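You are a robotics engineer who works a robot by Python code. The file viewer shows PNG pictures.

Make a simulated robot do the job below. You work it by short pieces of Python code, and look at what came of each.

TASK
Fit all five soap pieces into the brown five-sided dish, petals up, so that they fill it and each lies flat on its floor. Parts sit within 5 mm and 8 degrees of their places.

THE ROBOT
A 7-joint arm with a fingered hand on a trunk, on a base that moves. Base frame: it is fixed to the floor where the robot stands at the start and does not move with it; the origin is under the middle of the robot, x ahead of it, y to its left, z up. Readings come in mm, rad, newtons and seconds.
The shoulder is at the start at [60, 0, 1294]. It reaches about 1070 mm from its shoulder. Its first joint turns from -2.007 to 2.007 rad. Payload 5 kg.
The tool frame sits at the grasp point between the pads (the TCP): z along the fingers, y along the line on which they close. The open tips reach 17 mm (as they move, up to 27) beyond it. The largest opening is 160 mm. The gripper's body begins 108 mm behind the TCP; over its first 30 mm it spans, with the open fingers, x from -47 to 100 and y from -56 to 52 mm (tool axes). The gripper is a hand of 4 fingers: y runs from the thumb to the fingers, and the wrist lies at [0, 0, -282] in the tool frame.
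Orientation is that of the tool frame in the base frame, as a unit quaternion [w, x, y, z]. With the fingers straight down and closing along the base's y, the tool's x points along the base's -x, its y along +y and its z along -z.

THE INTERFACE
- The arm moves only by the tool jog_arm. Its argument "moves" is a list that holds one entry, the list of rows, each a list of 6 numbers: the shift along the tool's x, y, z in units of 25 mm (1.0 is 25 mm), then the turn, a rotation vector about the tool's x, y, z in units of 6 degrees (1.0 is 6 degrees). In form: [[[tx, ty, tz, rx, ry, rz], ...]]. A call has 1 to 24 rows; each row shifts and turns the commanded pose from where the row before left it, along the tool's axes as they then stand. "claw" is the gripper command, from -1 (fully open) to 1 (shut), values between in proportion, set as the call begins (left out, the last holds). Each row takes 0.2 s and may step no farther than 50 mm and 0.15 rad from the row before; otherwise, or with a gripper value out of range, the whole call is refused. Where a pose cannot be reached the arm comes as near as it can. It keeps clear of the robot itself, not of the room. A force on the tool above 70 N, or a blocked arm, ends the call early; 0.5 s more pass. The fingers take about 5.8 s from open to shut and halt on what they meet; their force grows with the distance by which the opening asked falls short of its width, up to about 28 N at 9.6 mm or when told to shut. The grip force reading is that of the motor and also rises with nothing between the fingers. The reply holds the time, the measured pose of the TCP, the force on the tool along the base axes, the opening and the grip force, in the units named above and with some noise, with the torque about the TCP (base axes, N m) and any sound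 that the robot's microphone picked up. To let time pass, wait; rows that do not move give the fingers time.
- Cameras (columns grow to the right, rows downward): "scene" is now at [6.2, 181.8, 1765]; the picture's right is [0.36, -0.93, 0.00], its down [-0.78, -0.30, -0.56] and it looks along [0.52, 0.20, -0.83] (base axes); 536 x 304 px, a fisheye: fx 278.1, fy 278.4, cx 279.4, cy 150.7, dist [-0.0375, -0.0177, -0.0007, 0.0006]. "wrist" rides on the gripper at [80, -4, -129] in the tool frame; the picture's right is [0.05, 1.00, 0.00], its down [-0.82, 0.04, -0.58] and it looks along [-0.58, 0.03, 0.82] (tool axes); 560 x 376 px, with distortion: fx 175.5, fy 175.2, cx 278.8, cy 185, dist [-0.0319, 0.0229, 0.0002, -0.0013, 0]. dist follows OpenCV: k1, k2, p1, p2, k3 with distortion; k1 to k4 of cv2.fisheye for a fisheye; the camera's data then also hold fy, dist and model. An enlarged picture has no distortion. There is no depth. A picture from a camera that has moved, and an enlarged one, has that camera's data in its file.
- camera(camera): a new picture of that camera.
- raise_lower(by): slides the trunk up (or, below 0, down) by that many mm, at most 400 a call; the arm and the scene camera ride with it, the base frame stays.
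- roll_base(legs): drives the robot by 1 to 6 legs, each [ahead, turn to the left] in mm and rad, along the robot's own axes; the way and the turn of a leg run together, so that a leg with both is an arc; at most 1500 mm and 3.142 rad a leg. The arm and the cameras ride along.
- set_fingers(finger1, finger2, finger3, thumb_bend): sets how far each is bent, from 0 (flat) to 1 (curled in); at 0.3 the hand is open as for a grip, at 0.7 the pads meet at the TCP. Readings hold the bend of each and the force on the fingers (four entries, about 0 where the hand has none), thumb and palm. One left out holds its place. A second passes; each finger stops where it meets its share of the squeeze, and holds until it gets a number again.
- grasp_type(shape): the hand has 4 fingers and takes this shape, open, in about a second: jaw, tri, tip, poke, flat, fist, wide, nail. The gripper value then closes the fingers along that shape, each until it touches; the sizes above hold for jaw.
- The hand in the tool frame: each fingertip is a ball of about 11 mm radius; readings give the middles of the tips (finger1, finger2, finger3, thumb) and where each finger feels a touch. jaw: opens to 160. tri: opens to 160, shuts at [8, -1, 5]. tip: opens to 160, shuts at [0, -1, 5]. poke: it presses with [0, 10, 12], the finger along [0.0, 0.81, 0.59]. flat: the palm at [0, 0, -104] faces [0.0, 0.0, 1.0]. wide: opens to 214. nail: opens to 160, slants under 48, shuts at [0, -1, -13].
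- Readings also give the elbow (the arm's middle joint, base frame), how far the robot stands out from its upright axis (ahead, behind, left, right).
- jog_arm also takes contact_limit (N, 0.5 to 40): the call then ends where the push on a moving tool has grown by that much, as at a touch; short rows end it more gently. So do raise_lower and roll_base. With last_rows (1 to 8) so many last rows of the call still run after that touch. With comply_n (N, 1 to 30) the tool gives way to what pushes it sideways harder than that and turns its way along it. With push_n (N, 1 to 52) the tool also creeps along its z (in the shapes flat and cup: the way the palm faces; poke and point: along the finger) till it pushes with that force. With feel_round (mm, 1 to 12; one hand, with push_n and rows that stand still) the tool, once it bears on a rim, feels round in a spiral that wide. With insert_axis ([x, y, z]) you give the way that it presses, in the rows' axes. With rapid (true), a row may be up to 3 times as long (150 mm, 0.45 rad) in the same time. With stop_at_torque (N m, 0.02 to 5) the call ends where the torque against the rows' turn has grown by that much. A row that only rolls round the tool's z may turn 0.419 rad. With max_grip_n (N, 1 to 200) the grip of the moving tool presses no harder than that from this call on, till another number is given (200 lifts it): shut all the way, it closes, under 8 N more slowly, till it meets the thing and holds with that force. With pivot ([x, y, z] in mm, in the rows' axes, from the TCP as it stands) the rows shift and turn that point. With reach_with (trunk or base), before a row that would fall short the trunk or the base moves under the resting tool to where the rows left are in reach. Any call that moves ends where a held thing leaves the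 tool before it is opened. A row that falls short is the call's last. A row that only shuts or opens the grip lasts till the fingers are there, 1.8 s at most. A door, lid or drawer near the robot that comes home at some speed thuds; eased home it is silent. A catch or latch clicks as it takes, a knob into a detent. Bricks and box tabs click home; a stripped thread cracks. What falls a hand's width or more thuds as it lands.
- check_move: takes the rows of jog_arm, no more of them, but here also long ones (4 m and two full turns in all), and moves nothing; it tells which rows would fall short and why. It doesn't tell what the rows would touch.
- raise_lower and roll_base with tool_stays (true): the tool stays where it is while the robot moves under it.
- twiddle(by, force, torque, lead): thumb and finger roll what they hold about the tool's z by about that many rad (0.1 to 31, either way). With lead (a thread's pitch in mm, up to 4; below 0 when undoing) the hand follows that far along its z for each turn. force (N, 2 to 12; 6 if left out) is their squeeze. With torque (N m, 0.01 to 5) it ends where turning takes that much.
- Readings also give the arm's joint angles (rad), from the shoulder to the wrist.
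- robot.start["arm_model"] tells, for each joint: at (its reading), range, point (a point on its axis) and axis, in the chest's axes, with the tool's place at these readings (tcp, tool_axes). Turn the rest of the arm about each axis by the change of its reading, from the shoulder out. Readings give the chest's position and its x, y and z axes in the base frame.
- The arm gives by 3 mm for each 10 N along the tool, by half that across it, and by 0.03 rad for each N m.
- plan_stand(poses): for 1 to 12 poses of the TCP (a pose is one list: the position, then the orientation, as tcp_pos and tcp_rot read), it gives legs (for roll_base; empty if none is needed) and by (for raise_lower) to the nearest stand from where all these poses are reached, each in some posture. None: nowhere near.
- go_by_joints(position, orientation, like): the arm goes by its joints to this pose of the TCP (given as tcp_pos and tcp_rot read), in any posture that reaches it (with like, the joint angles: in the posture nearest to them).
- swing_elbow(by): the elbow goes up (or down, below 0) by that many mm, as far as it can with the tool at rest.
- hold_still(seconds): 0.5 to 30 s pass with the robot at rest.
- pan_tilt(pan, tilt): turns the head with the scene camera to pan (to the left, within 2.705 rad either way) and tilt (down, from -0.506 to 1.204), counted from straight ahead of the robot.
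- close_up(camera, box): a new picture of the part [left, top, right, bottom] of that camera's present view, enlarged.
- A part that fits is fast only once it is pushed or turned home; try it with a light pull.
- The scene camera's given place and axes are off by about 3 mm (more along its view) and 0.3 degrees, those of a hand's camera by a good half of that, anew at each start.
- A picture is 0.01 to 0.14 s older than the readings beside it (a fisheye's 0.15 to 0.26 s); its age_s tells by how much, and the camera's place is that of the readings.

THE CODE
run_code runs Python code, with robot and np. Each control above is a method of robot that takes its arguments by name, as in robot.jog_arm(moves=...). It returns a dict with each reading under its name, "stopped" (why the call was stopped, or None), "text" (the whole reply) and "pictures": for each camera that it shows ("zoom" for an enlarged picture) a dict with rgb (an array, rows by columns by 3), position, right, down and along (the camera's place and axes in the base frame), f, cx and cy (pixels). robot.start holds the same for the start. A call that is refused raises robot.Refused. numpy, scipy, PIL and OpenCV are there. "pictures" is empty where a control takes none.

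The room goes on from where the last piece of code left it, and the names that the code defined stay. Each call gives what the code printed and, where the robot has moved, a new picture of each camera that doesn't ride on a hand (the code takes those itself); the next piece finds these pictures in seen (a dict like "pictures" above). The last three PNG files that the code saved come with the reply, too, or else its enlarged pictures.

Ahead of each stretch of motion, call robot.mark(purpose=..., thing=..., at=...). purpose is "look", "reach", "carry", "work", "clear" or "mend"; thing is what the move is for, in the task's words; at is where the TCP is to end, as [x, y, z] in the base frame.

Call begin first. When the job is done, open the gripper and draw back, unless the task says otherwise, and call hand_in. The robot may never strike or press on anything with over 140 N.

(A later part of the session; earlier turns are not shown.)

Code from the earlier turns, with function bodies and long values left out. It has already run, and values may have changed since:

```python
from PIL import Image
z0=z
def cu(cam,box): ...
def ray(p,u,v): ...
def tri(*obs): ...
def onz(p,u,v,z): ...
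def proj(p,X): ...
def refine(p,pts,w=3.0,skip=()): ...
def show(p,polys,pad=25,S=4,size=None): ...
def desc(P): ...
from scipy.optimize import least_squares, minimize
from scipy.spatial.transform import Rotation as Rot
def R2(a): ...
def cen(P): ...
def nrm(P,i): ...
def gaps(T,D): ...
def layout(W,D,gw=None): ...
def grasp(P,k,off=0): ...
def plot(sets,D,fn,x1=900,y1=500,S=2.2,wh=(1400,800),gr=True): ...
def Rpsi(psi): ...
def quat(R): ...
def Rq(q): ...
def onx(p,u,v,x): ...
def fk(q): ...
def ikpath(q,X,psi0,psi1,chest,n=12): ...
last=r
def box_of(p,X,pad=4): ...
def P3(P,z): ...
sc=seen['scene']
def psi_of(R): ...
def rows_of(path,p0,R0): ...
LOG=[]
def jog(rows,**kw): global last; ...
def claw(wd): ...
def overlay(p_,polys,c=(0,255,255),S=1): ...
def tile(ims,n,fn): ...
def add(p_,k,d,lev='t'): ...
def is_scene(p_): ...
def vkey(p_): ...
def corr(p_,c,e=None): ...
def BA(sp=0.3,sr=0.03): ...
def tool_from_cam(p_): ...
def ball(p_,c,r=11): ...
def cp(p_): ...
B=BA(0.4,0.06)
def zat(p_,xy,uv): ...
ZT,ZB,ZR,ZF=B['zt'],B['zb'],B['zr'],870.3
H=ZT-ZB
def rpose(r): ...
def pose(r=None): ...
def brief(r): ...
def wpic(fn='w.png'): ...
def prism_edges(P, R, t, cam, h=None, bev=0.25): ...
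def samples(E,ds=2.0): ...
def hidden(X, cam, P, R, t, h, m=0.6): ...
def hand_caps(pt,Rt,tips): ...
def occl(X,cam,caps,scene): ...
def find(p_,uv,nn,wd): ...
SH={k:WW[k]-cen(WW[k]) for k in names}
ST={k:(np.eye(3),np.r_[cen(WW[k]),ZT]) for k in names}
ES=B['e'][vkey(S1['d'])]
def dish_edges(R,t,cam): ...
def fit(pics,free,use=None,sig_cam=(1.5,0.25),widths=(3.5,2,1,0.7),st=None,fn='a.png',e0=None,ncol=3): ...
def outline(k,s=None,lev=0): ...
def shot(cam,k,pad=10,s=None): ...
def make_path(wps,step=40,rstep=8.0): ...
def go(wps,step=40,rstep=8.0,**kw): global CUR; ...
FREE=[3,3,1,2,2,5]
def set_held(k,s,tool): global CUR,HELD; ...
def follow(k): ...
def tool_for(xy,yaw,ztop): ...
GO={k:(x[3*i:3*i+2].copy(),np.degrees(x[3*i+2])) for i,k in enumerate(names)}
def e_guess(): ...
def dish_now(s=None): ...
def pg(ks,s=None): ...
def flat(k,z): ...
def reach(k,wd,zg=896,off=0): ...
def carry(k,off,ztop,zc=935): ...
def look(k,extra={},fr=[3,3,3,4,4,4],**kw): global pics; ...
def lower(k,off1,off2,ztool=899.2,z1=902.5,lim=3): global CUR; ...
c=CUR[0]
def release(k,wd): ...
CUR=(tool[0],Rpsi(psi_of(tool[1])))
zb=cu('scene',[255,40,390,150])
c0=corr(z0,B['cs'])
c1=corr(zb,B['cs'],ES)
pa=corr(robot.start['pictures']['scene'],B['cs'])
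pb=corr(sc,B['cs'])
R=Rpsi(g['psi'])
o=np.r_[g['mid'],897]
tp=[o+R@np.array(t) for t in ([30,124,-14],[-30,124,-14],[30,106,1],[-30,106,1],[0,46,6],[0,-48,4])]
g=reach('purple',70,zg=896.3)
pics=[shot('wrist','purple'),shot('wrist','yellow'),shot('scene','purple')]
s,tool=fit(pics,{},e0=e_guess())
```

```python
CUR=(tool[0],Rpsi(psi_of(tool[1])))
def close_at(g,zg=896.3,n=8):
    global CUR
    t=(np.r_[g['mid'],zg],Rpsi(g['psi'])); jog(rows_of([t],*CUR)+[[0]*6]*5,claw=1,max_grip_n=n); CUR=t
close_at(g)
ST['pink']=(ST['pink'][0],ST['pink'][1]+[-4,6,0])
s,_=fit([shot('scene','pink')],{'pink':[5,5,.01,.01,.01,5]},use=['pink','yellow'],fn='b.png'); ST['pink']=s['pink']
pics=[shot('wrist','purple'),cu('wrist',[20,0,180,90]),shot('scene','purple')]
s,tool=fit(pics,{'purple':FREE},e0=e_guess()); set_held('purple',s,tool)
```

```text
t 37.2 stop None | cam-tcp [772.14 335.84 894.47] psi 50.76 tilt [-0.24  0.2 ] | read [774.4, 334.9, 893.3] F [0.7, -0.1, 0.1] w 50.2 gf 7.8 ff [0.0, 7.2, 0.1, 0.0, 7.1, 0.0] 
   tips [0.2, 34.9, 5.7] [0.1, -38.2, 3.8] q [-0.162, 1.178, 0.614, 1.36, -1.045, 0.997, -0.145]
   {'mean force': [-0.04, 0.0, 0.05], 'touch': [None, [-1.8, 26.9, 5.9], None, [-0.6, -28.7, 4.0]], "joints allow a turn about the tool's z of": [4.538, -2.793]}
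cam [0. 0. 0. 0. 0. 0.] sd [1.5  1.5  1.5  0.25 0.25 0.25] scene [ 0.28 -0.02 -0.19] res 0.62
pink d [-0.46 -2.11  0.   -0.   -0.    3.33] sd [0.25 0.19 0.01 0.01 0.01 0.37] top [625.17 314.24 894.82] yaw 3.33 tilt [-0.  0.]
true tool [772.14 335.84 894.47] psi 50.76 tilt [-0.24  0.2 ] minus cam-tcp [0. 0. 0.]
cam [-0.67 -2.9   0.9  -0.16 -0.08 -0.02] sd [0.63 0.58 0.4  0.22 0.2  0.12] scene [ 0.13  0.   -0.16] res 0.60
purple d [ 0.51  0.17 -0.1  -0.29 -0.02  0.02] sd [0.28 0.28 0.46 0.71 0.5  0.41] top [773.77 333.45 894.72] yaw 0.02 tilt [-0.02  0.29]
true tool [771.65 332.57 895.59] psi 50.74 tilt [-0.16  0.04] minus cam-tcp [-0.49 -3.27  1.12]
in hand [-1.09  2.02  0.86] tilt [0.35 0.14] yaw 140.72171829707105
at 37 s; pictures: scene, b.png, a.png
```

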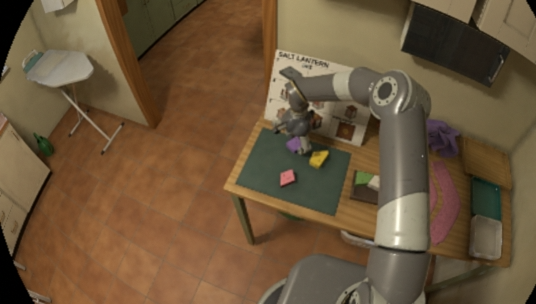

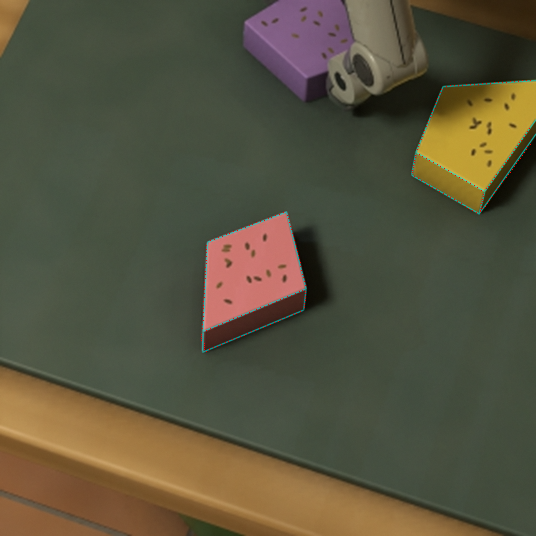

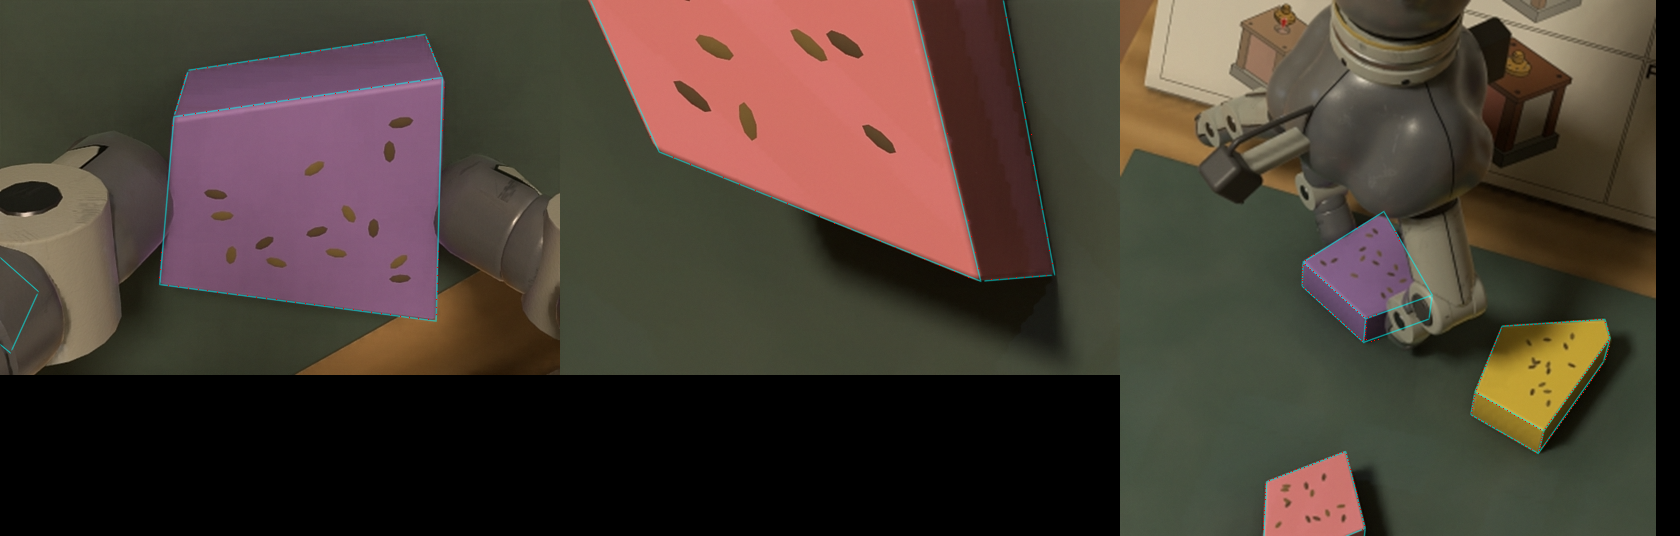

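```python
carry('purple',[0,-6],ZR+H+5)
w=wpic()
s,tool=look('purple',{'green':[.5,.5,.3,.01,.01,.5],'white':[.5,.5,.3,.01,.01,.5]}); pg(['green','white','purple'],s); print(GO['purple'])
```

```text
[671.34  37.14 910.58 -78.53]
t 42.5 stop None | cam-tcp [674.41  39.24 909.63] psi -78.11 tilt [-0.06  0.19] | read [674.5, 38.8, 909.8] F [-2.1, 0.2, 1.0] w 50.0 gf 7.9 ff [0.0, 7.0, 0.1, 0.0, 7.5, 0.1] 
   tips [0.2, 34.9, 5.7] [0.1, -38.2, 3.8] q [0.099, 0.761, 0.208, 2.072, -0.52, 0.405, 1.71]
   {'touch': [None, [-0.4, 26.5, 5.7], None, [-0.2, -27.9, 4.1]], "joints allow a turn about the tool's z of": [2.967, -5.236]}
cam [-1.57  0.66  0.93 -0.08  0.21 -0.09] sd [0.46 0.48 0.33 0.16 0.16 0.11] scene [ 0.38  0.14 -0.21] res 0.61
purple d [ -1.02   2.67   1.34   3.42 -14.04  -0.06] sd [0.13 0.18 0.23 0.44 0.33 0.25] top [669.66  37.6  911.06] yaw -128.45 tilt [-13.53  -3.45]
green d [ 0.12  0.5  -0.05  0.   -0.   -0.64] sd [0.21 0.16 0.27 0.01 0.01 0.27] top [721.49  48.   894.8 ] yaw 100.00 tilt [-0.  0.]
white d [ 0.4   0.04 -0.12 -0.    0.   -1.09] sd [0.15 0.21 0.25 0.01 0.01 0.31] top [726.06 -17.48 894.7 ] yaw 47.44 tilt [0. 0.]
true tool [672.34  39.85 910.86] psi -78.20 tilt [-0.27  0.12] minus cam-tcp [-2.08  0.61  1.24]
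   ('white', 'wall', 0) [0.61 1.56]
   ('white', 'wall', 1) [2.   2.59]
   ('green', 'wall', 0) [0.97 0.7 ]
   ('green', 'wall', 4) [0.65 0.77]
   ('purple', 'wall', 4) [3.66 4.21]
   ('purple', 'wall', 3) [6.21 6.08]
   ('white', 'green') [2.39 1.3 ]
   ('green', 'purple') [-0.64 -0.21]
(array([670.68,  40.94]), np.float64(-129.24748689567224))
at 42 s; pictures: scene, w.png, a.png
```

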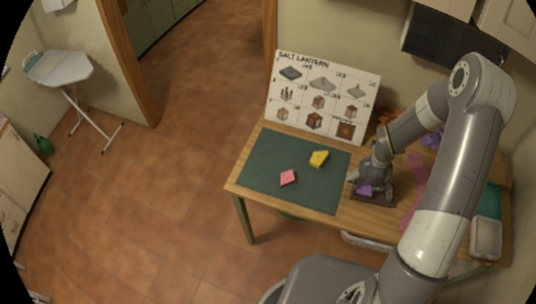

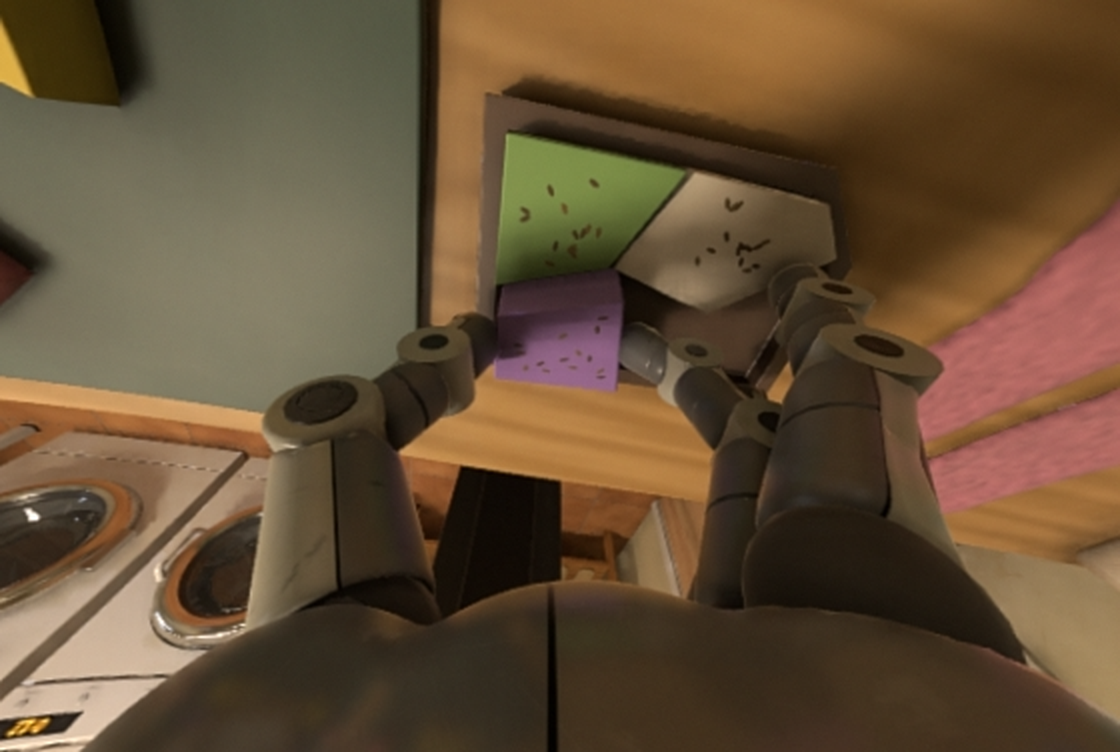

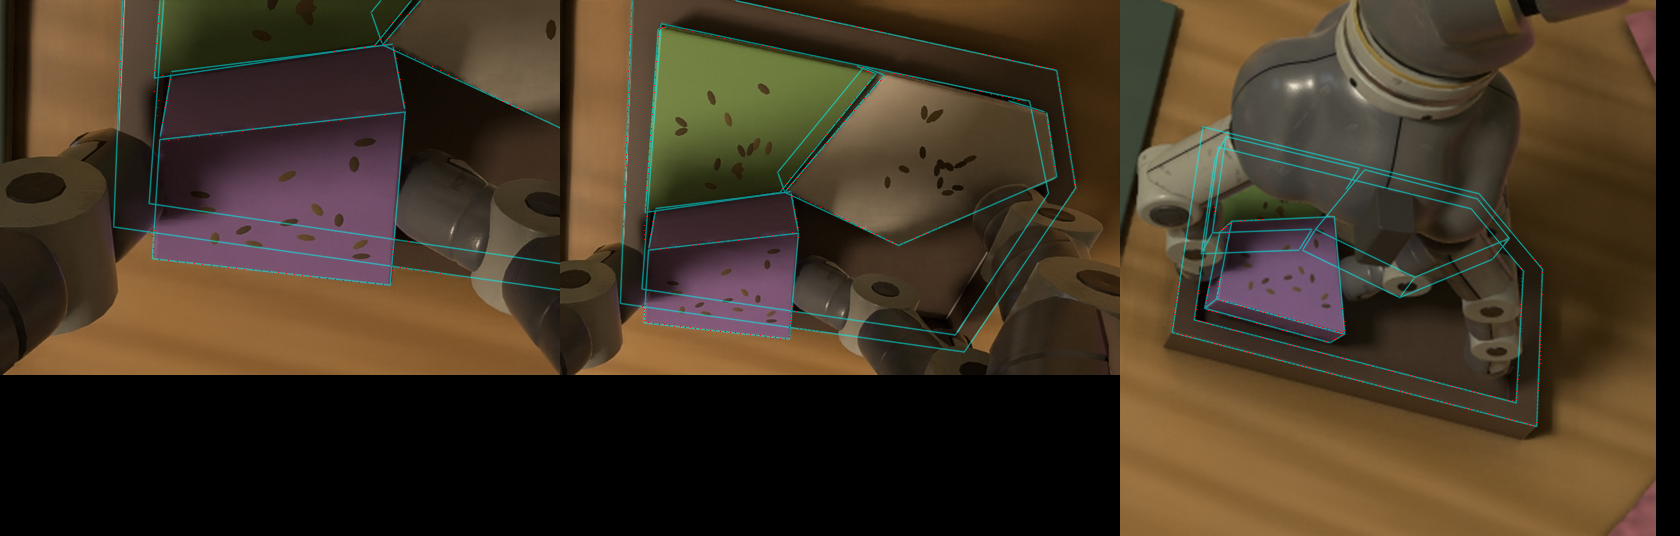

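```python
ST['green']=s['green']; ST['white']=s['white']; set_held('purple',s,tool)
s,tool=look('purple',{'green':[.5,.5,.3,.01,.01,.5],'white':[.5,.5,.3,.01,.01,.5],'dish':[.5,.5,.01,.01,.01,.5]},widths=(1.5,1,.7,.5),fn=None); pg(['green','white','purple'],s)
print(outline('purple',s,-H)); print(last['fingertips'],last['bend'])
for t in last['fingertips']: print(tool[0]+tool[1]@np.array(t))
Pw=outline('white',s)[:,:2]; print(Pw)
f1=tool[0]+tool[1]@np.array(last['fingertips'][0]); print('finger1 off white e3',(f1[:2]-Pw[3])@nrm(Pw,3))
z=cu('wrist',[235,105,328,167]); z2_=cu('wrist',[330,90,460,177]); tile([np.clip(255*(q['rgb']/255.)**.7,0,255).astype(np.uint8) for q in (z,z2_)],2,'a.png')
```

```text
in hand [-3.08  1.65 -0.19] tilt [-14.18   0.44] yaw 140.19426057412684
cam [-1.65  0.73  0.91 -0.1   0.19 -0.09] sd [0.51 0.5  0.33 0.16 0.16 0.11] scene [ 0.33  0.1  -0.17] res 0.56
purple d [-0.02  0.02 -0.02 -0.03 -0.13  0.02] sd [0.29 0.31 0.23 0.44 0.33 0.23] top [669.64  37.62 911.04] yaw -128.40 tilt [-13.65  -3.42]
green d [ 0.    0.02 -0.07 -0.   -0.   -0.17] sd [0.31 0.28 0.27 0.01 0.01 0.25] top [721.49  48.01 894.73] yaw 99.83 tilt [-0.  0.]
white d [ 0.02 -0.09  0.02 -0.    0.   -0.45] sd [0.29 0.3  0.26 0.01 0.01 0.25] top [726.08 -17.57 894.72] yaw 46.99 tilt [0. 0.]
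dish d [-0.01 -0.05  0.    0.   -0.    0.11] sd [0.28 0.29 0.01 0.01 0.01 0.09] top [698.59  -0.79 882.07] yaw 0.11 tilt [-0. -0.]
true tool [672.31  39.87 910.82] psi -78.20 tilt [-0.25  0.09] minus cam-tcp [-2.1   0.63  1.19]
   ('white', 'wall', 0) [0.38 1.87]
   ('white', 'wall', 1) [1.98 2.81]
   ('green', 'wall', 0) [0.72 0.77]
   ('green', 'wall', 4) [0.47 0.87]
   ('purple', 'wall', 4) [3.53 4.13]
   ('purple', 'wall', 3) [6.31 6.27]
   ('white', 'green') [2.44 1.13]
   ('green', 'purple') [-0.55 -0.28]
[[707.11  23.4  896.01]
 [655.77   5.71 882.31]
 [650.71  65.63 884.75]
 [688.27  68.32 894.15]]
[[29.8, 96.0, 4.6], [0.2, 34.9, 5.7], [-30.1, 94.9, 4.7], [0.1, -38.2, 3.8]] [0.27, 0.58, 0.27, 0.57]
[721.1  -48.   905.87]
[679.62   5.76 905.03]
[662.24 -59.17 906.01]
[664.58  77.29 907.11]
[[706.36  25.18]
 [748.01   7.89]
 [751.08 -46.73]
 [734.47 -64.04]
 [697.38 -23.94]]
finger1 off white e3 -1.0794967266162805
at 42 s; pictures: a.png
```

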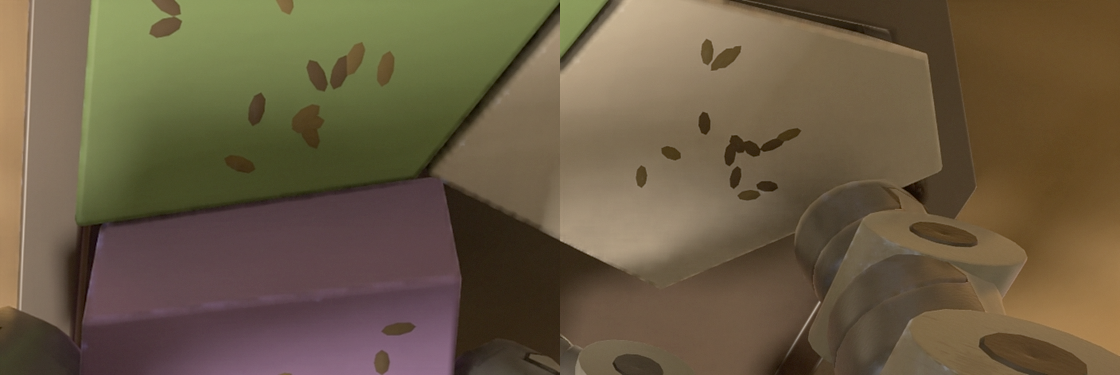

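```python
for l in LOG: print(l['time'],l['gripper_width'],l['bend'],l['fingertips'][0],l['fingertips'][2],l['finger forces'],l['moment'])
```

```text
6.2 71.5 [0.01, 0.52, 0.01, 0.52] [29.6, 124.4, -14.3] [-29.1, 124.2, -15.1] [0.0, 0.0, 0.1, 0.1, 0.1, 0.0] [-0.02, 0.03, 0.03]
8.4 71.6 [0.01, 0.52, 0.01, 0.52] [29.6, 124.4, -14.3] [-29.1, 124.2, -15.1] [0.0, 0.0, 0.0, 0.0, 0.1, 0.0] [0.0, -0.03, 0.02]
9.5 63.9 [0.02, 0.54, 0.03, 0.54] [29.9, 123.5, -12.9] [-30.2, 121.9, -12.9] [0.0, 0.0, 0.0, 0.0, 0.0, 0.0] [-0.01, 0.0, 0.02]
11.2 41.8 [0.14, 0.6, 0.12, 0.59] [30.0, 107.5, -3.2] [-30.1, 112.9, -4.9] [0.1, 7.3, 0.0, 0.1, 7.3, 0.0] [0.01, 0.03, -0.02]
15.1 41.8 [0.19, 0.6, 0.18, 0.59] [30.7, 102.2, 2.5] [-30.0, 105.0, -0.3] [0.0, 7.4, 0.0, 0.1, 7.4, 0.1] [0.01, -0.02, 0.0]
16.3 41.8 [0.19, 0.6, 0.18, 0.59] [30.7, 102.2, 2.5] [-30.0, 105.0, -0.3] [0.0, 7.5, 0.0, 0.0, 7.4, 0.0] [-0.02, 0.0, -0.01]
17.4 41.9 [0.19, 0.6, 0.18, 0.59] [30.7, 102.2, 2.5] [-30.0, 105.0, -0.3] [0.0, 9.1, 0.0, 0.0, 7.9, 0.0] [0.02, -0.05, 0.03]
19.3 55.7 [0.03, 0.56, 0.05, 0.56] [29.6, 121.7, -12.9] [-29.7, 118.9, -10.5] [0.1, 0.0, 0.0, 0.0, 0.0, 0.0] [-0.01, 0.03, 0.01]
22.8 67.3 [0.03, 0.53, 0.01, 0.53] [28.8, 121.7, -12.2] [-30.1, 125.1, -14.8] [0.1, 0.0, 0.0, 0.0, 0.0, 0.0] [0.02, -0.01, -0.03]
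24.5 46.3 [0.16, 0.59, 0.11, 0.58] [29.7, 106.0, 0.7] [-29.7, 114.0, -5.6] [0.1, 7.1, 1.5, 0.0, 7.2, 0.0] [-0.16, -0.05, 0.02]
28.8 46.2 [0.23, 0.59, 0.27, 0.58] [30.3, 99.4, 2.6] [-30.2, 94.9, 3.8] [0.0, 7.2, 0.0, 0.1, 7.2, 0.0] [-0.02, -0.04, 0.01]
30.2 46.2 [0.23, 0.59, 0.27, 0.58] [30.3, 99.4, 2.6] [-30.2, 94.9, 3.8] [0.0, 7.2, 0.0, 0.0, 7.2, 0.0] [-0.04, 0.0, 0.0]
30.6 46.2 [0.23, 0.59, 0.27, 0.58] [30.3, 99.4, 2.6] [-30.2, 94.9, 3.8] [0.0, 7.3, 0.0, 0.0, 7.2, 0.0] [0.01, 0.0, -0.02]
32.1 58.8 [0.08, 0.55, 0.02, 0.56] [29.7, 115.4, -7.3] [-29.5, 123.8, -14.0] [0.0, 0.1, 0.0, 0.1, 0.0, 0.0] [-0.02, -0.01, -0.03]
35.6 69.3 [0.01, 0.53, 0.03, 0.53] [30.4, 125.0, -15.1] [-29.5, 121.6, -12.4] [0.0, 0.1, 0.0, 0.1, 0.0, 0.1] [0.02, -0.02, 0.03]
37.2 50.2 [0.11, 0.58, 0.12, 0.57] [29.7, 114.0, -5.9] [-29.8, 113.0, -5.1] [0.0, 7.2, 0.1, 0.0, 7.1, 0.0] [-0.01, 0.01, -0.03]
42.5 50.0 [0.27, 0.58, 0.27, 0.57] [29.8, 96.0, 4.6] [-30.1, 94.9, 4.7] [0.0, 7.0, 0.1, 0.0, 7.5, 0.1] [-0.02, 0.0, -0.02]
at 42 s; pictures: none, as the robot has not moved
```

```python
for k in ('green','white'): ST[k]=s[k]
set_held('purple',s,tool); c=CUR[0]
robot.mark(purpose='mend',thing='purple soap piece',at=[float(c[0]-2.5),float(c[1]-1.5),float(c[2]+2)])
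go([(c[0]-2.5,c[1]-1.5,c[2]+2,psi_of(CUR[1]))],step=2); follow('purple')
last=robot.set_fingers(finger1=0.0,finger3=0.0); brief(last); print(last['bend'],last['fingertips'],last['shape'])
NB={'green':[.5,.5,.3,.01,.01,.5],'white':[.5,.5,.3,.01,.01,.5]}
s,tool=look('purple',NB); pg(['green','white','purple'],s)
```

```text
in hand [-3.08  1.65 -0.22] tilt [-14.28   0.42] yaw 140.15598852714274
t 43.2 stop None | cam-tcp [673.31  39.28 910.58] psi -78.14 tilt [-0.05  0.24] | read [672.5, 37.9, 911.2] F [-0.1, -1.0, -0.7] w 50.0 gf 7.9 ff [0.0, 7.4, 0.1, 0.1, 7.3, 0.1] 
   tips [0.2, 34.9, 5.7] [0.1, -38.2, 3.8] q [0.101, 0.756, 0.208, 2.079, -0.518, 0.403, 1.709]
   {'touch': [None, [-2.1, 27.2, 6.2], None, [-1.0, -28.2, 3.4]], "joints allow a turn about the tool's z of": [2.967, -5.236]}
t 44.1 stop None | cam-tcp [673.02  39.48 910.55] psi -78.14 tilt [-0.1   0.24] | read [672.2, 38.1, 911.2] F [-0.2, 0.5, 0.2] w 133.8 gf 7.2 ff [0.0, 7.4, 0.0, 0.1, 7.4, 0.0] 
   tips [0.2, 34.9, 5.7] [0.1, -38.2, 3.8] q [0.101, 0.756, 0.208, 2.079, -0.518, 0.403, 1.709]
   {'mean force': [-0.04, -0.09, -0.89], 'touch': [None, [-1.1, 27.3, 6.3], None, [-0.3, -27.7, 4.2]]}
[0.16, 0.58, 0.16, 0.57] [[29.7, 108.5, -2.0], [0.2, 34.9, 5.7], [-30.3, 108.1, -1.7], [0.1, -38.2, 3.8]] fingers
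cam [-1.16 -0.41  1.11 -0.11  0.19 -0.07] sd [0.48 0.49 0.33 0.16 0.17 0.1 ] scene [ 0.22 -0.02 -0.04] res 0.59
purple d [ 2.    0.59 -0.8  -0.06  2.36  0.15] sd [0.12 0.18 0.24 0.46 0.36 0.23] top [669.14  36.72 912.24] yaw -128.54 tilt [-11.59  -3.31]
green d [ 0.22 -0.06 -0.08 -0.   -0.   -0.16] sd [0.19 0.15 0.27 0.01 0.01 0.23] top [721.71  47.95 894.65] yaw 99.67 tilt [-0.  0.]
white d [-0.02 -0.08  0.07 -0.    0.   -0.18] sd [0.14 0.21 0.25 0.01 0.01 0.23] top [726.06 -17.66 894.79] yaw 46.82 tilt [0. 0.]
true tool [671.39  38.91 911.97] psi -78.21 tilt [-0.29  0.13] minus cam-tcp [-1.63 -0.57  1.41]
   ('white', 'wall', 0) [0.37 1.91]
   ('white', 'wall', 1) [1.93 2.79]
   ('green', 'wall', 0) [0.59 0.7 ]
   ('green', 'wall', 4) [0.52 0.96]
   ('purple', 'wall', 4) [4.56 4.99]
   ('purple', 'wall', 3) [4.73 4.5 ]
   ('white', 'green') [2.48 1.16]
   ('green', 'purple') [1.19 1.15]
at 44 s; pictures: scene, a.png
```

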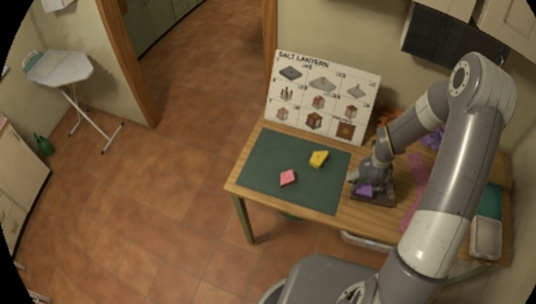

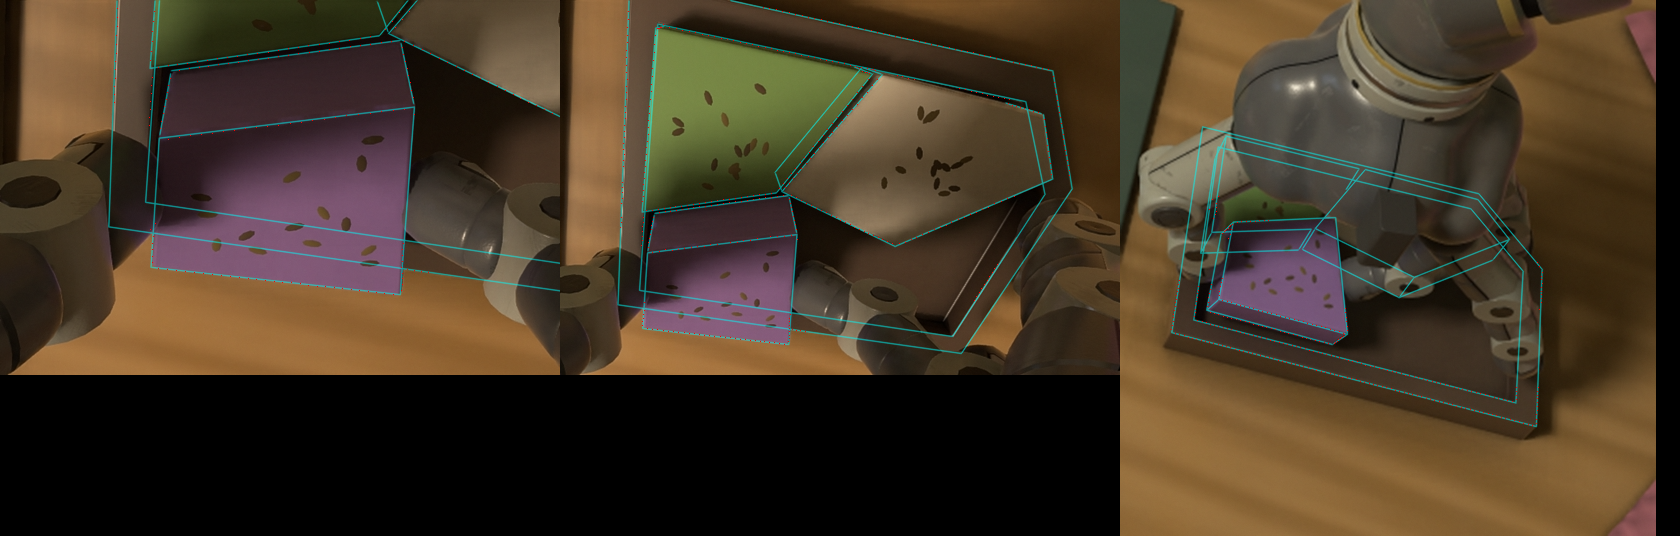

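```python
def set_held(k,s,tool):
    global HELD,CUR
    for o in s: ST[o]=s[o]
    HELD=(tool[1].T@s[k][0],tool[1].T@(s[k][1]-tool[0])); CUR=tool
    print('in hand',HELD[1],'tilt',np.degrees(HELD[0][:2,2]))
def move_piece(k,wps,ns,**kw):
    global CUR
    R0,t0=ST[k]; path=[]; e=CUR[0]-pose()[0]
    for (off,z),n in zip(wps,ns):
        R1=Rot.from_euler('z',GO[k][1],degrees=True).as_matrix(); t1=np.r_[GO[k][0]+off,z]; rv=Rot.from_matrix(R1@R0.T).as_rotvec()
        for a in np.linspace(0,1,n+1)[1:]:
            Rt=Rot.from_rotvec(a*rv).as_matrix()@R0@HELD[0].T; path.append((t0+a*(t1-t0)-Rt@HELD[1],Rt))
        R0,t0=R1,t1
    print('end tips',[path[-1][0]+path[-1][1]@np.array(t) for t in last['fingertips']])
    r=jog(rows_of(path,*CUR),**kw); CUR=path[-1]
    if r['stopped']: a,R=pose(); CUR=(a+e,R)
    follow(k)
set_held('purple',s,tool)
robot.mark(purpose='mend',thing='purple soap piece',at=[674,39,908])
move_piece('purple',[([0.6,-4],908.5)],[5])
s,tool=look('purple',NB); pg(['green','white','purple'],s); print(last['bend'],last['fingertips'])
```

```text
in hand [-2.66  1.69 -0.27] tilt [-12.27   0.7 ]
end tips [array([724.35, -61.18, 904.56]), array([679.54,   4.66, 902.46]), array([666.79, -72.58, 917.11]), array([664.96,  76.31, 903.45])]
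t 45.7 stop None | cam-tcp [675.12  39.21 905.17] psi -78.41 tilt [-11.8   -2.78] | read [675.1, 38.3, 905.1] F [0.5, 0.1, -0.9] w 135.5 gf 7.2 ff [0.1, 7.4, 0.0, 0.0, 7.3, 0.1] 
   tips [0.2, 34.9, 5.7] [0.1, -38.2, 3.8] q [0.091, 0.859, 0.234, 1.874, -0.541, 0.775, 1.546]
   {'touch': [None, [-1.2, 27.1, 6.6], None, [-0.5, -27.9, 4.4]], "joints allow a turn about the tool's z of": [2.967, -4.887]}
cam [-1.9   0.29  1.51 -0.14  0.19 -0.06] sd [0.36 0.41 0.34 0.14 0.16 0.09] scene [ 0.17 -0.17  0.1 ] res 0.53
purple d [-0.34  0.17 -0.89 -0.3   1.34 -0.13] sd [0.11 0.16 0.18 0.36 0.29 0.22] top [670.94  37.11 907.61] yaw -129.37 tilt [1.34 0.3 ]
green d [-0.05  0.08  0.05 -0.   -0.    0.02] sd [0.15 0.15 0.24 0.01 0.01 0.2 ] top [721.67  48.03 894.71] yaw 99.70 tilt [-0.  0.]
white d [0.2  0.22 0.1  0.   0.   0.1 ] sd [0.13 0.2  0.22 0.01 0.01 0.24] top [726.26 -17.44 894.89] yaw 46.92 tilt [0. 0.]
true tool [672.83  39.34 907.08] psi -78.47 tilt [-11.99  -2.91] minus cam-tcp [-2.28  0.13  1.91]
   ('white', 'wall', 0) [0.19 1.65]
   ('white', 'wall', 1) [1.92 2.73]
   ('green', 'wall', 0) [0.64 0.73]
   ('green', 'wall', 4) [0.45 0.87]
   ('purple', 'wall', 4) [5.29 5.71]
   ('purple', 'wall', 3) [0.61 0.87]
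   ('white', 'green') [2.26 1.  ]
   ('green', 'purple') [4.07 4.1 ]
[0.14, 0.58, 0.15, 0.57] [[30.0, 110.5, -2.8], [0.2, 34.9, 5.7], [-29.8, 108.7, -2.9], [0.1, -38.2, 3.8]]
at 46 s; pictures: scene, a.png
```

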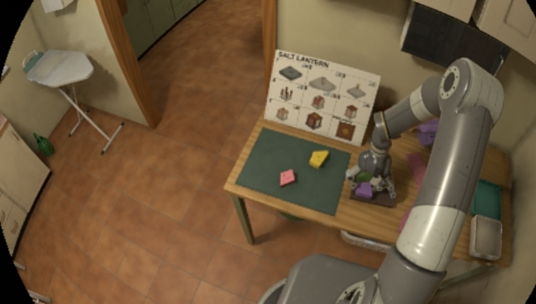

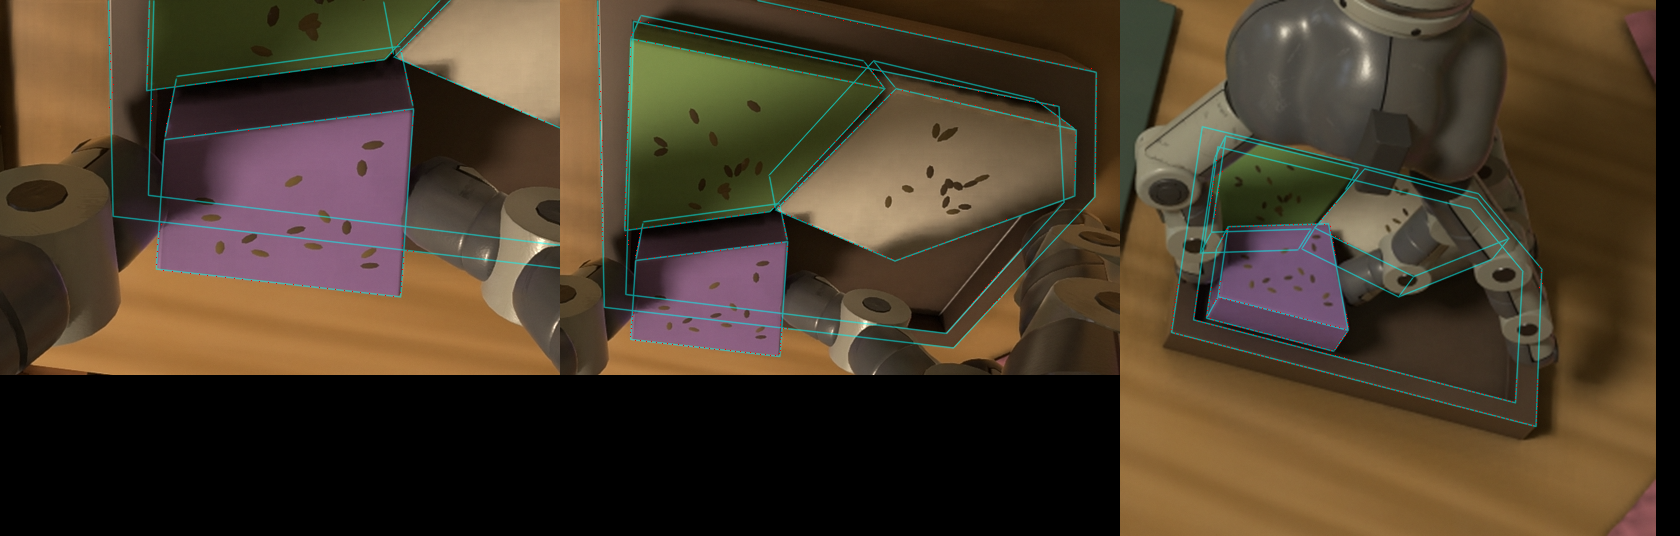

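```python
set_held('purple',s,tool)
last=robot.set_fingers(finger1=0.0,finger3=0.0); brief(last); print(last['bend'],last['fingertips'],last['shape']); print(last['text'][-400:])
```

```text
in hand [-2.36  1.82 -0.01] tilt [-10.99   0.44]
t 46.6 stop None | cam-tcp [675.28  38.93 905.21] psi -78.41 tilt [-11.77  -2.78] | read [675.3, 38.0, 905.1] F [-0.2, -0.3, -1.0] w 146.2 gf 7.2 ff [0.1, 7.4, 0.1, 0.0, 7.5, 0.0] 
   tips [0.2, 34.9, 5.7] [0.1, -38.2, 3.8] q [0.091, 0.859, 0.232, 1.874, -0.541, 0.775, 1.546]
   {'mean force': [0.24, 0.0, -0.78], 'touch': [None, [-1.5, 26.9, 5.6], None, [-0.8, -28.2, 3.5]]}
[0.06, 0.58, 0.07, 0.57] [[30.0, 120.4, -10.9], [0.2, 34.9, 5.7], [-29.9, 119.8, -11.1], [0.1, -38.2, 3.8]] fingers
, 5.6], -, [-0.8, -28.2, 3.5]]
joint angles: [0.091, 0.859, 0.232, 1.874, -0.541, 0.775, 1.546]
elbow: [539.6, -18.6, 1516.7]
trunk travel left (down, up): [-903.0, 87.0]
robot x, y, heading: [159.4, 0.7, -0.004]
stands out: [646.0, 302.0, 345.0, 345.0]
chest position: [162.6, -0.5, 1294.2]
chest axes: [[1.0, 0.0, -0.0001], [0.0, 1.0, -0.0001], [0.0001, 0.0001, 1.0]]
head pan, tilt: [0.365, 0.981]
at 47 s; pictures: scene
```

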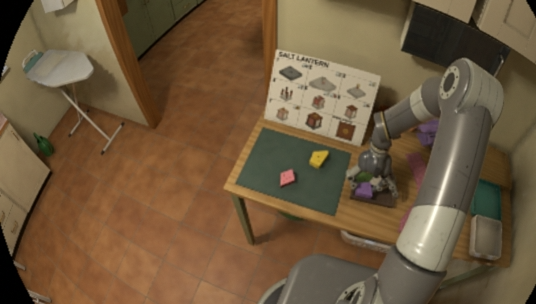

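```python
robot.mark(purpose='carry',thing='purple soap piece',at=[672,43,898])
move_piece('purple',[([0.9,-3],903),([-0.3,0.5],898.4)],[2,3],contact_limit=3)
s,tool=look('purple',NB); pg(['green','white','purple'],s); print(GO['purple'])
```

```text
end tips [array([727.47, -67.83, 903.79]), array([678.46,   9.28, 892.56]), array([669.79, -79.02, 915.46]), array([663.95,  80.94, 893.88])]
t 47.9 stop None | cam-tcp [674.4   42.57 895.34] psi -78.41 tilt [-10.54  -2.65] | read [673.8, 42.7, 896.9] F [0.0, -0.1, -0.1] w 147.9 gf 7.0 ff [0.0, 7.5, 0.0, 0.0, 7.4, 0.1] 
   tips [0.2, 34.9, 5.7] [0.1, -38.2, 3.8] q [0.079, 0.867, 0.223, 1.892, -0.536, 0.717, 1.58]
   {'touch': [None, [-0.6, 26.5, 6.4], None, [-1.0, -27.5, 3.4]], "joints allow a turn about the tool's z of": [2.967, -4.887]}
cam [-1.44 -0.24  1.97 -0.18  0.22 -0.01] sd [0.32 0.39 0.34 0.14 0.14 0.09] scene [-0.03  0.25  0.1 ] res 0.56
purple d [ 0.84 -1.56  0.46 -0.19 -0.12  0.  ] sd [0.13 0.17 0.19 0.4  0.31 0.28] top [671.22  39.87 898.86] yaw -129.24 tilt [-0.12  0.19]
green d [ 0.05 -0.02  0.05 -0.    0.   -0.02] sd [0.15 0.16 0.23 0.01 0.01 0.2 ] top [721.72  48.01 894.76] yaw 99.67 tilt [-0.  0.]
white d [ 0.08 -0.    0.08  0.    0.   -0.02] sd [0.12 0.21 0.2  0.01 0.01 0.23] top [726.33 -17.44 894.97] yaw 46.90 tilt [ 0. -0.]
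true tool [672.54  42.01 897.77] psi -78.42 tilt [-10.75  -2.82] minus cam-tcp [-1.86 -0.56  2.43]
   ('white', 'wall', 0) [0.11 1.58]
   ('white', 'wall', 1) [1.87 2.69]
   ('green', 'wall', 0) [0.59 0.7 ]
   ('green', 'wall', 4) [0.46 0.91]
   ('purple', 'wall', 4) [2.62 2.94]
   ('purple', 'wall', 3) [1.76 1.88]
   ('white', 'green') [2.22 0.96]
   ('green', 'purple') [2.28 2.17]
(array([670.68,  40.94]), np.float64(-129.24748689567224))
at 48 s; pictures: scene, a.png
```

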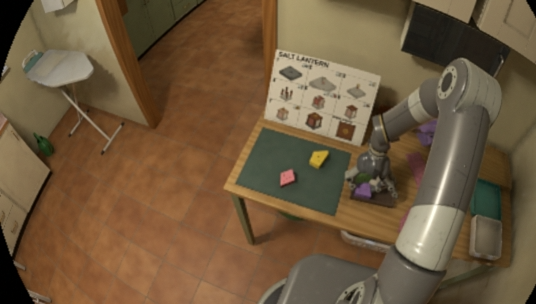

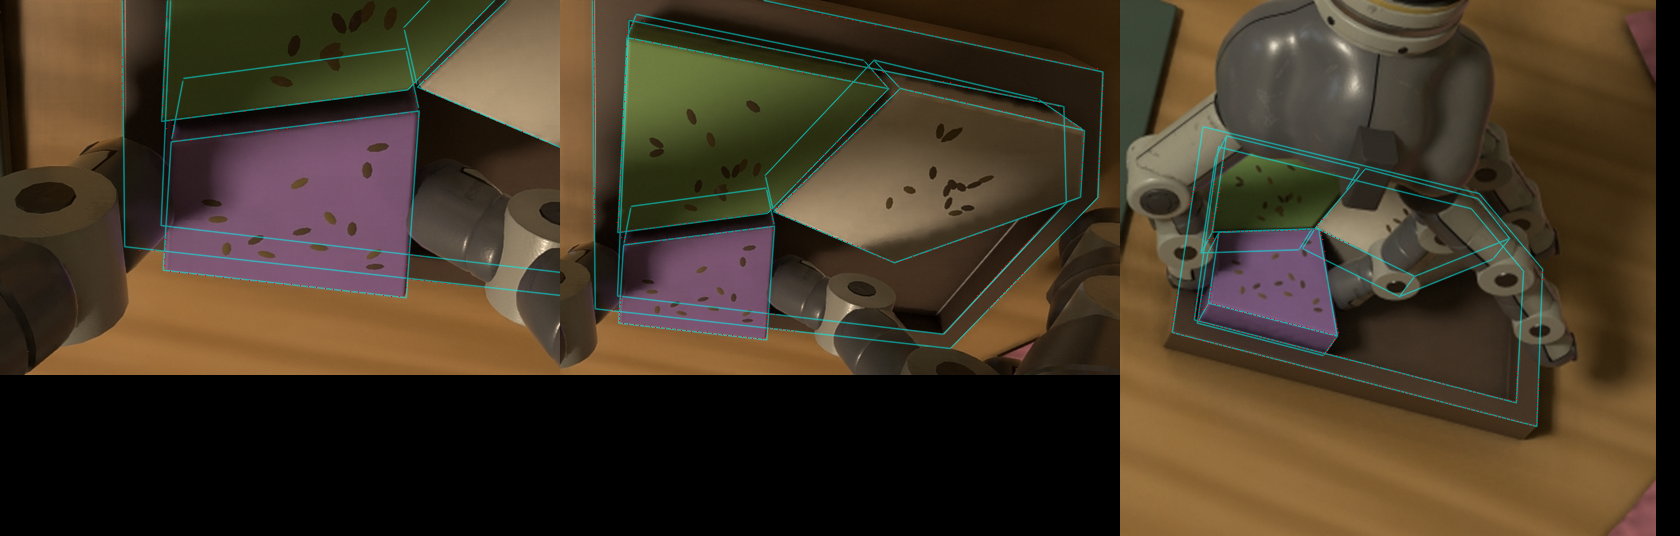

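```python
set_held('purple',s,tool)
move_piece('purple',[([-0.4,0.8],898.5)],[1])
s,tool=look('purple',NB,fn=None); pg(['green','purple'],s); set_held('purple',s,tool)
d=s['purple'][1][:2]-GO['purple'][0]; print(d)
if np.linalg.norm(d-[-.4,.6])<1.0:
    release('purple',62); print(last['shape'],last['fingertips'])
    s,tool=look('purple',NB); pg(['green','white','purple'],s)
```

```text
in hand [-1.9   1.84 -0.72] tilt [-11.18   0.41]
end tips [array([726.71, -68.5 , 904.67]), array([677.71,   9.47, 892.03]), array([668.79, -78.85, 915.95]), array([663.31,  81.14, 893.39])]
t 48.4 stop None | cam-tcp [673.52  45.2  896.65] psi -78.50 tilt [-10.51  -2.6 ] | read [673.0, 44.7, 895.6] F [0.1, 0.2, -0.3] w 147.9 gf 7.2 ff [0.0, 7.4, 0.1, 0.0, 7.4, 0.0] 
   tips [0.2, 34.9, 5.7] [0.1, -38.2, 3.8] q [0.075, 0.867, 0.223, 1.892, -0.536, 0.716, 1.583]
   {'touch': [None, [-1.4, 26.4, 5.9], None, [-0.8, -27.8, 3.5]], "joints allow a turn about the tool's z of": [2.967, -4.887]}
cam [-1.41 -0.56  0.42 -0.23  0.2   0.07] sd [0.33 0.38 0.34 0.14 0.14 0.09] scene [ 0.04 -0.02  0.13] res 0.57
purple d [-0.42  0.09 -0.46 -0.08 -0.24 -0.05] sd [0.13 0.18 0.2  0.42 0.31 0.27] top [669.86  41.83 898.04] yaw -129.29 tilt [-0.24  0.08]
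green d [-0.   -0.01  0.03 -0.   -0.   -0.02] sd [0.15 0.15 0.23 0.01 0.01 0.2 ] top [721.71  48.01 894.79] yaw 99.65 tilt [-0.  0.]
white d [ 0.01 -0.01  0.04  0.    0.    0.01] sd [0.12 0.21 0.2  0.01 0.01 0.23] top [726.35 -17.45 895.01] yaw 46.90 tilt [ 0. -0.]
true tool [671.75  44.07 897.53] psi -78.43 tilt [-10.71  -2.83] minus cam-tcp [-1.77 -1.13  0.88]
   ('green', 'wall', 0) [0.58 0.71]
   ('green', 'wall', 4) [0.45 0.92]
   ('purple', 'wall', 4) [0.5  0.86]
   ('purple', 'wall', 3) [0.59 0.76]
   ('green', 'purple') [2.7  2.62]
in hand [-2.36  1.82 -0.03] tilt [-11.27   0.51]
[-0.82  0.89]
t 49.9 stop None | cam-tcp [673.52  45.04 896.95] psi -78.51 tilt [-10.51  -2.58] | read [673.1, 44.5, 895.9] F [1.4, 0.4, 0.5] w 60.9 gf 0.1 ff [0.0, 0.0, 0.0, 0.0, 0.0, 0.0] 
   tips [0.4, 40.9, 5.9] [0.4, -42.8, 3.6] q [0.075, 0.866, 0.223, 1.892, -0.536, 0.716, 1.583]
   {'mean force': [0.01, 0.19, -0.18], "joints allow a turn about the tool's z of": [2.967, -4.887]}
tip [[30.2, 124.9, -14.7], [0.4, 40.9, 5.9], [-30.1, 123.8, -14.8], [0.4, -42.8, 3.6]]
cam [-1.53 -0.45  0.51 -0.26  0.13  0.08] sd [0.32 0.36 0.34 0.12 0.13 0.1 ] scene [ 0.22 -0.1  -0.17] res 0.53
purple d [-0.12 -0.05  0.16 -0.06 -0.23  0.04] sd [0.12 0.13 0.17 0.4  0.3  0.25] top [669.74  41.77 894.98] yaw -129.26 tilt [-0.23  0.06]
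green d [ 0.04  0.06  0.15 -0.   -0.   -0.  ] sd [0.14 0.15 0.2  0.01 0.01 0.2 ] top [721.76  48.07 894.94] yaw 99.65 tilt [-0.  0.]
white d [-0.04  0.03  0.03 -0.    0.   -0.02] sd [0.11 0.2  0.19 0.01 0.01 0.21] top [726.31 -17.43 895.04] yaw 46.88 tilt [ 0. -0.]
true tool [671.78  43.95 897.8 ] psi -78.43 tilt [-10.63  -2.85] minus cam-tcp [-1.74 -1.09  0.85]
   ('white', 'wall', 0) [0.13 1.62]
   ('white', 'wall', 1) [1.9  2.72]
   ('green', 'wall', 0) [0.53 0.67]
   ('green', 'wall', 4) [0.39 0.87]
   ('purple', 'wall', 4) [0.55 0.88]
   ('purple', 'wall', 3) [0.48 0.62]
   ('white', 'green') [2.27 1.02]
   ('green', 'purple') [2.91 2.79]
at 50 s; pictures: scene, a.png
```

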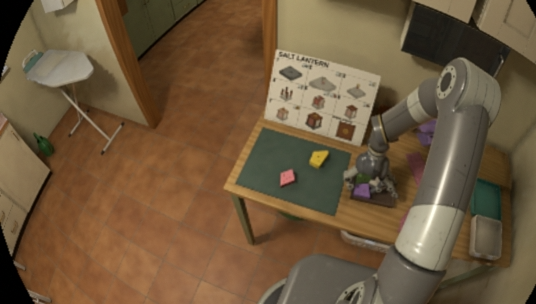

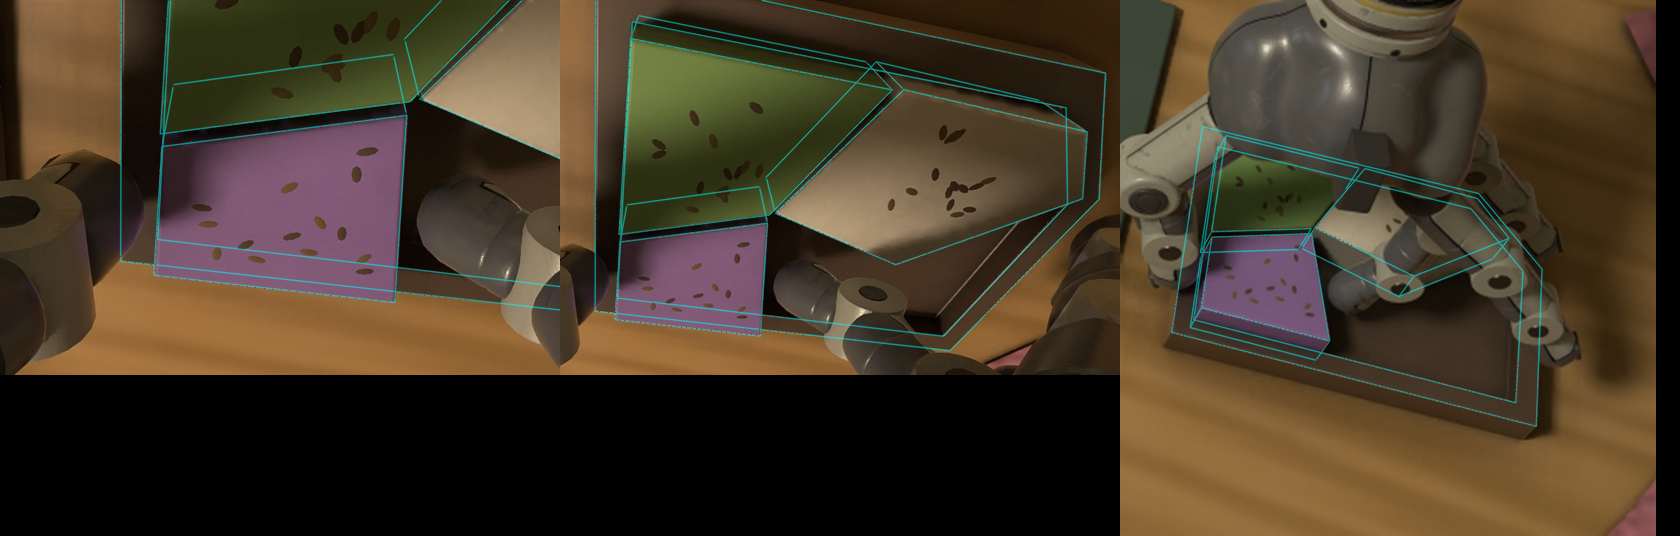

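```python
for o in s: ST[o]=s[o]
for o in ('green','white','purple'): flat(o,ZT)
CUR=tool
def best(ks,placed):
    F={k:outline(k)[:,:2] for k in placed}; x0=np.concatenate([[*GO[k][0],GO[k][1]] for k in ks]+[[0]])
    mk=lambda x:{**F,**{k:SH[k]@R2(np.radians(x[3*i+2])).T+x[3*i:3*i+2] for i,k in enumerate(ks)}}
    gg=lambda x:{k:v for k,v in gaps(mk(x),dish_now()).items() if k[0] in ks or k[1] in ks}
    so=minimize(lambda x:-x[-1]+.003*np.sum((x-x0)[:-1]**2),x0,constraints={'type':'ineq','fun':lambda x:np.concatenate(list(gg(x).values()))-x[-1]},method='SLSQP')
    print('shift',so.x-x0)
    for k,v in gg(so.x).items(): print('  ',k,v)
    return {k:(so.x[3*i:3*i+2],so.x[3*i+2]) for i,k in enumerate(ks)}
GO0=dict(GO); b=best(['yellow','pink'],['green','white','purple'])
_mp=make_path
def make_path(wps,step=40,rstep=8.0):
    P=_mp(wps,step,rstep); rv=Rot.from_matrix(CUR[1]@Rpsi(psi_of(CUR[1])).T).as_rotvec(); n=len(P)
    a=np.interp(np.arange(1,n+1),[1,max(2,.6*n)],[1,0]) if n>4 else np.zeros(n)
    return [(p_,Rot.from_rotvec(rv*ai).as_matrix()@R) for (p_,R),ai in zip(P,a)]
g=reach('yellow',65,zg=896.3); print(g)
w=wpic()
pics=[shot('wrist','yellow'),shot('wrist','pink'),shot('scene','yellow')]
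s,tool=fit(pics,{},e0=e_guess())
```

```text
shift [-0.06 -0.02 -0.14  0.01  0.08 -0.12  1.41]
   ('yellow', 'wall', 1) [1.41 1.72]
   ('yellow', 'wall', 2) [1.56 1.41]
   ('yellow', 'wall', 3) [1.41 1.52]
   ('pink', 'wall', 3) [1.43 1.41]
   ('white', 'yellow') [2.64 1.41]
   ('white', 'pink') [2.63 1.41]
   ('purple', 'pink') [2.4  2.79]
   ('pink', 'yellow') [1.41 1.87]
t 52.5 stop None | cam-tcp [748.03 233.58 895.68] psi -97.71 tilt [-0.03  0.28] | read [746.7, 234.4, 893.7] F [0.3, -0.1, 0.6] w 64.3 gf 0.1 ff [0.0, 0.0, 0.0, 0.0, 0.0, 0.0] 
   tips [0.0, 43.4, 6.9] [-0.5, -45.0, 3.8] q [-0.291, 0.946, 0.168, 1.656, -0.414, 0.649, 2.14]
   {"joints allow a turn about the tool's z of": [2.094, -5.585]}
{'mid': array([746.19, 234.04]), 'psi': np.float64(-97.84792165472193), 'w': np.float64(47.50796473181961), 'A': array([750.94, 268.47]), 'B': array([741.45, 199.62]), 'a': array([750.62, 257.48]), 'b': array([744.12, 210.29])}
cam [-2.51  0.35 -0.26  0.03  0.11  0.04] sd [0.3  0.42 0.44 0.17 0.13 0.05] scene [-0.15 -0.05  0.5 ] res 0.58
true tool [745.26 233.95 895.58] psi -97.67 tilt [-0.14  0.31] minus cam-tcp [-2.77  0.36 -0.1 ]
at 52 s; pictures: scene, w.png, a.png
```

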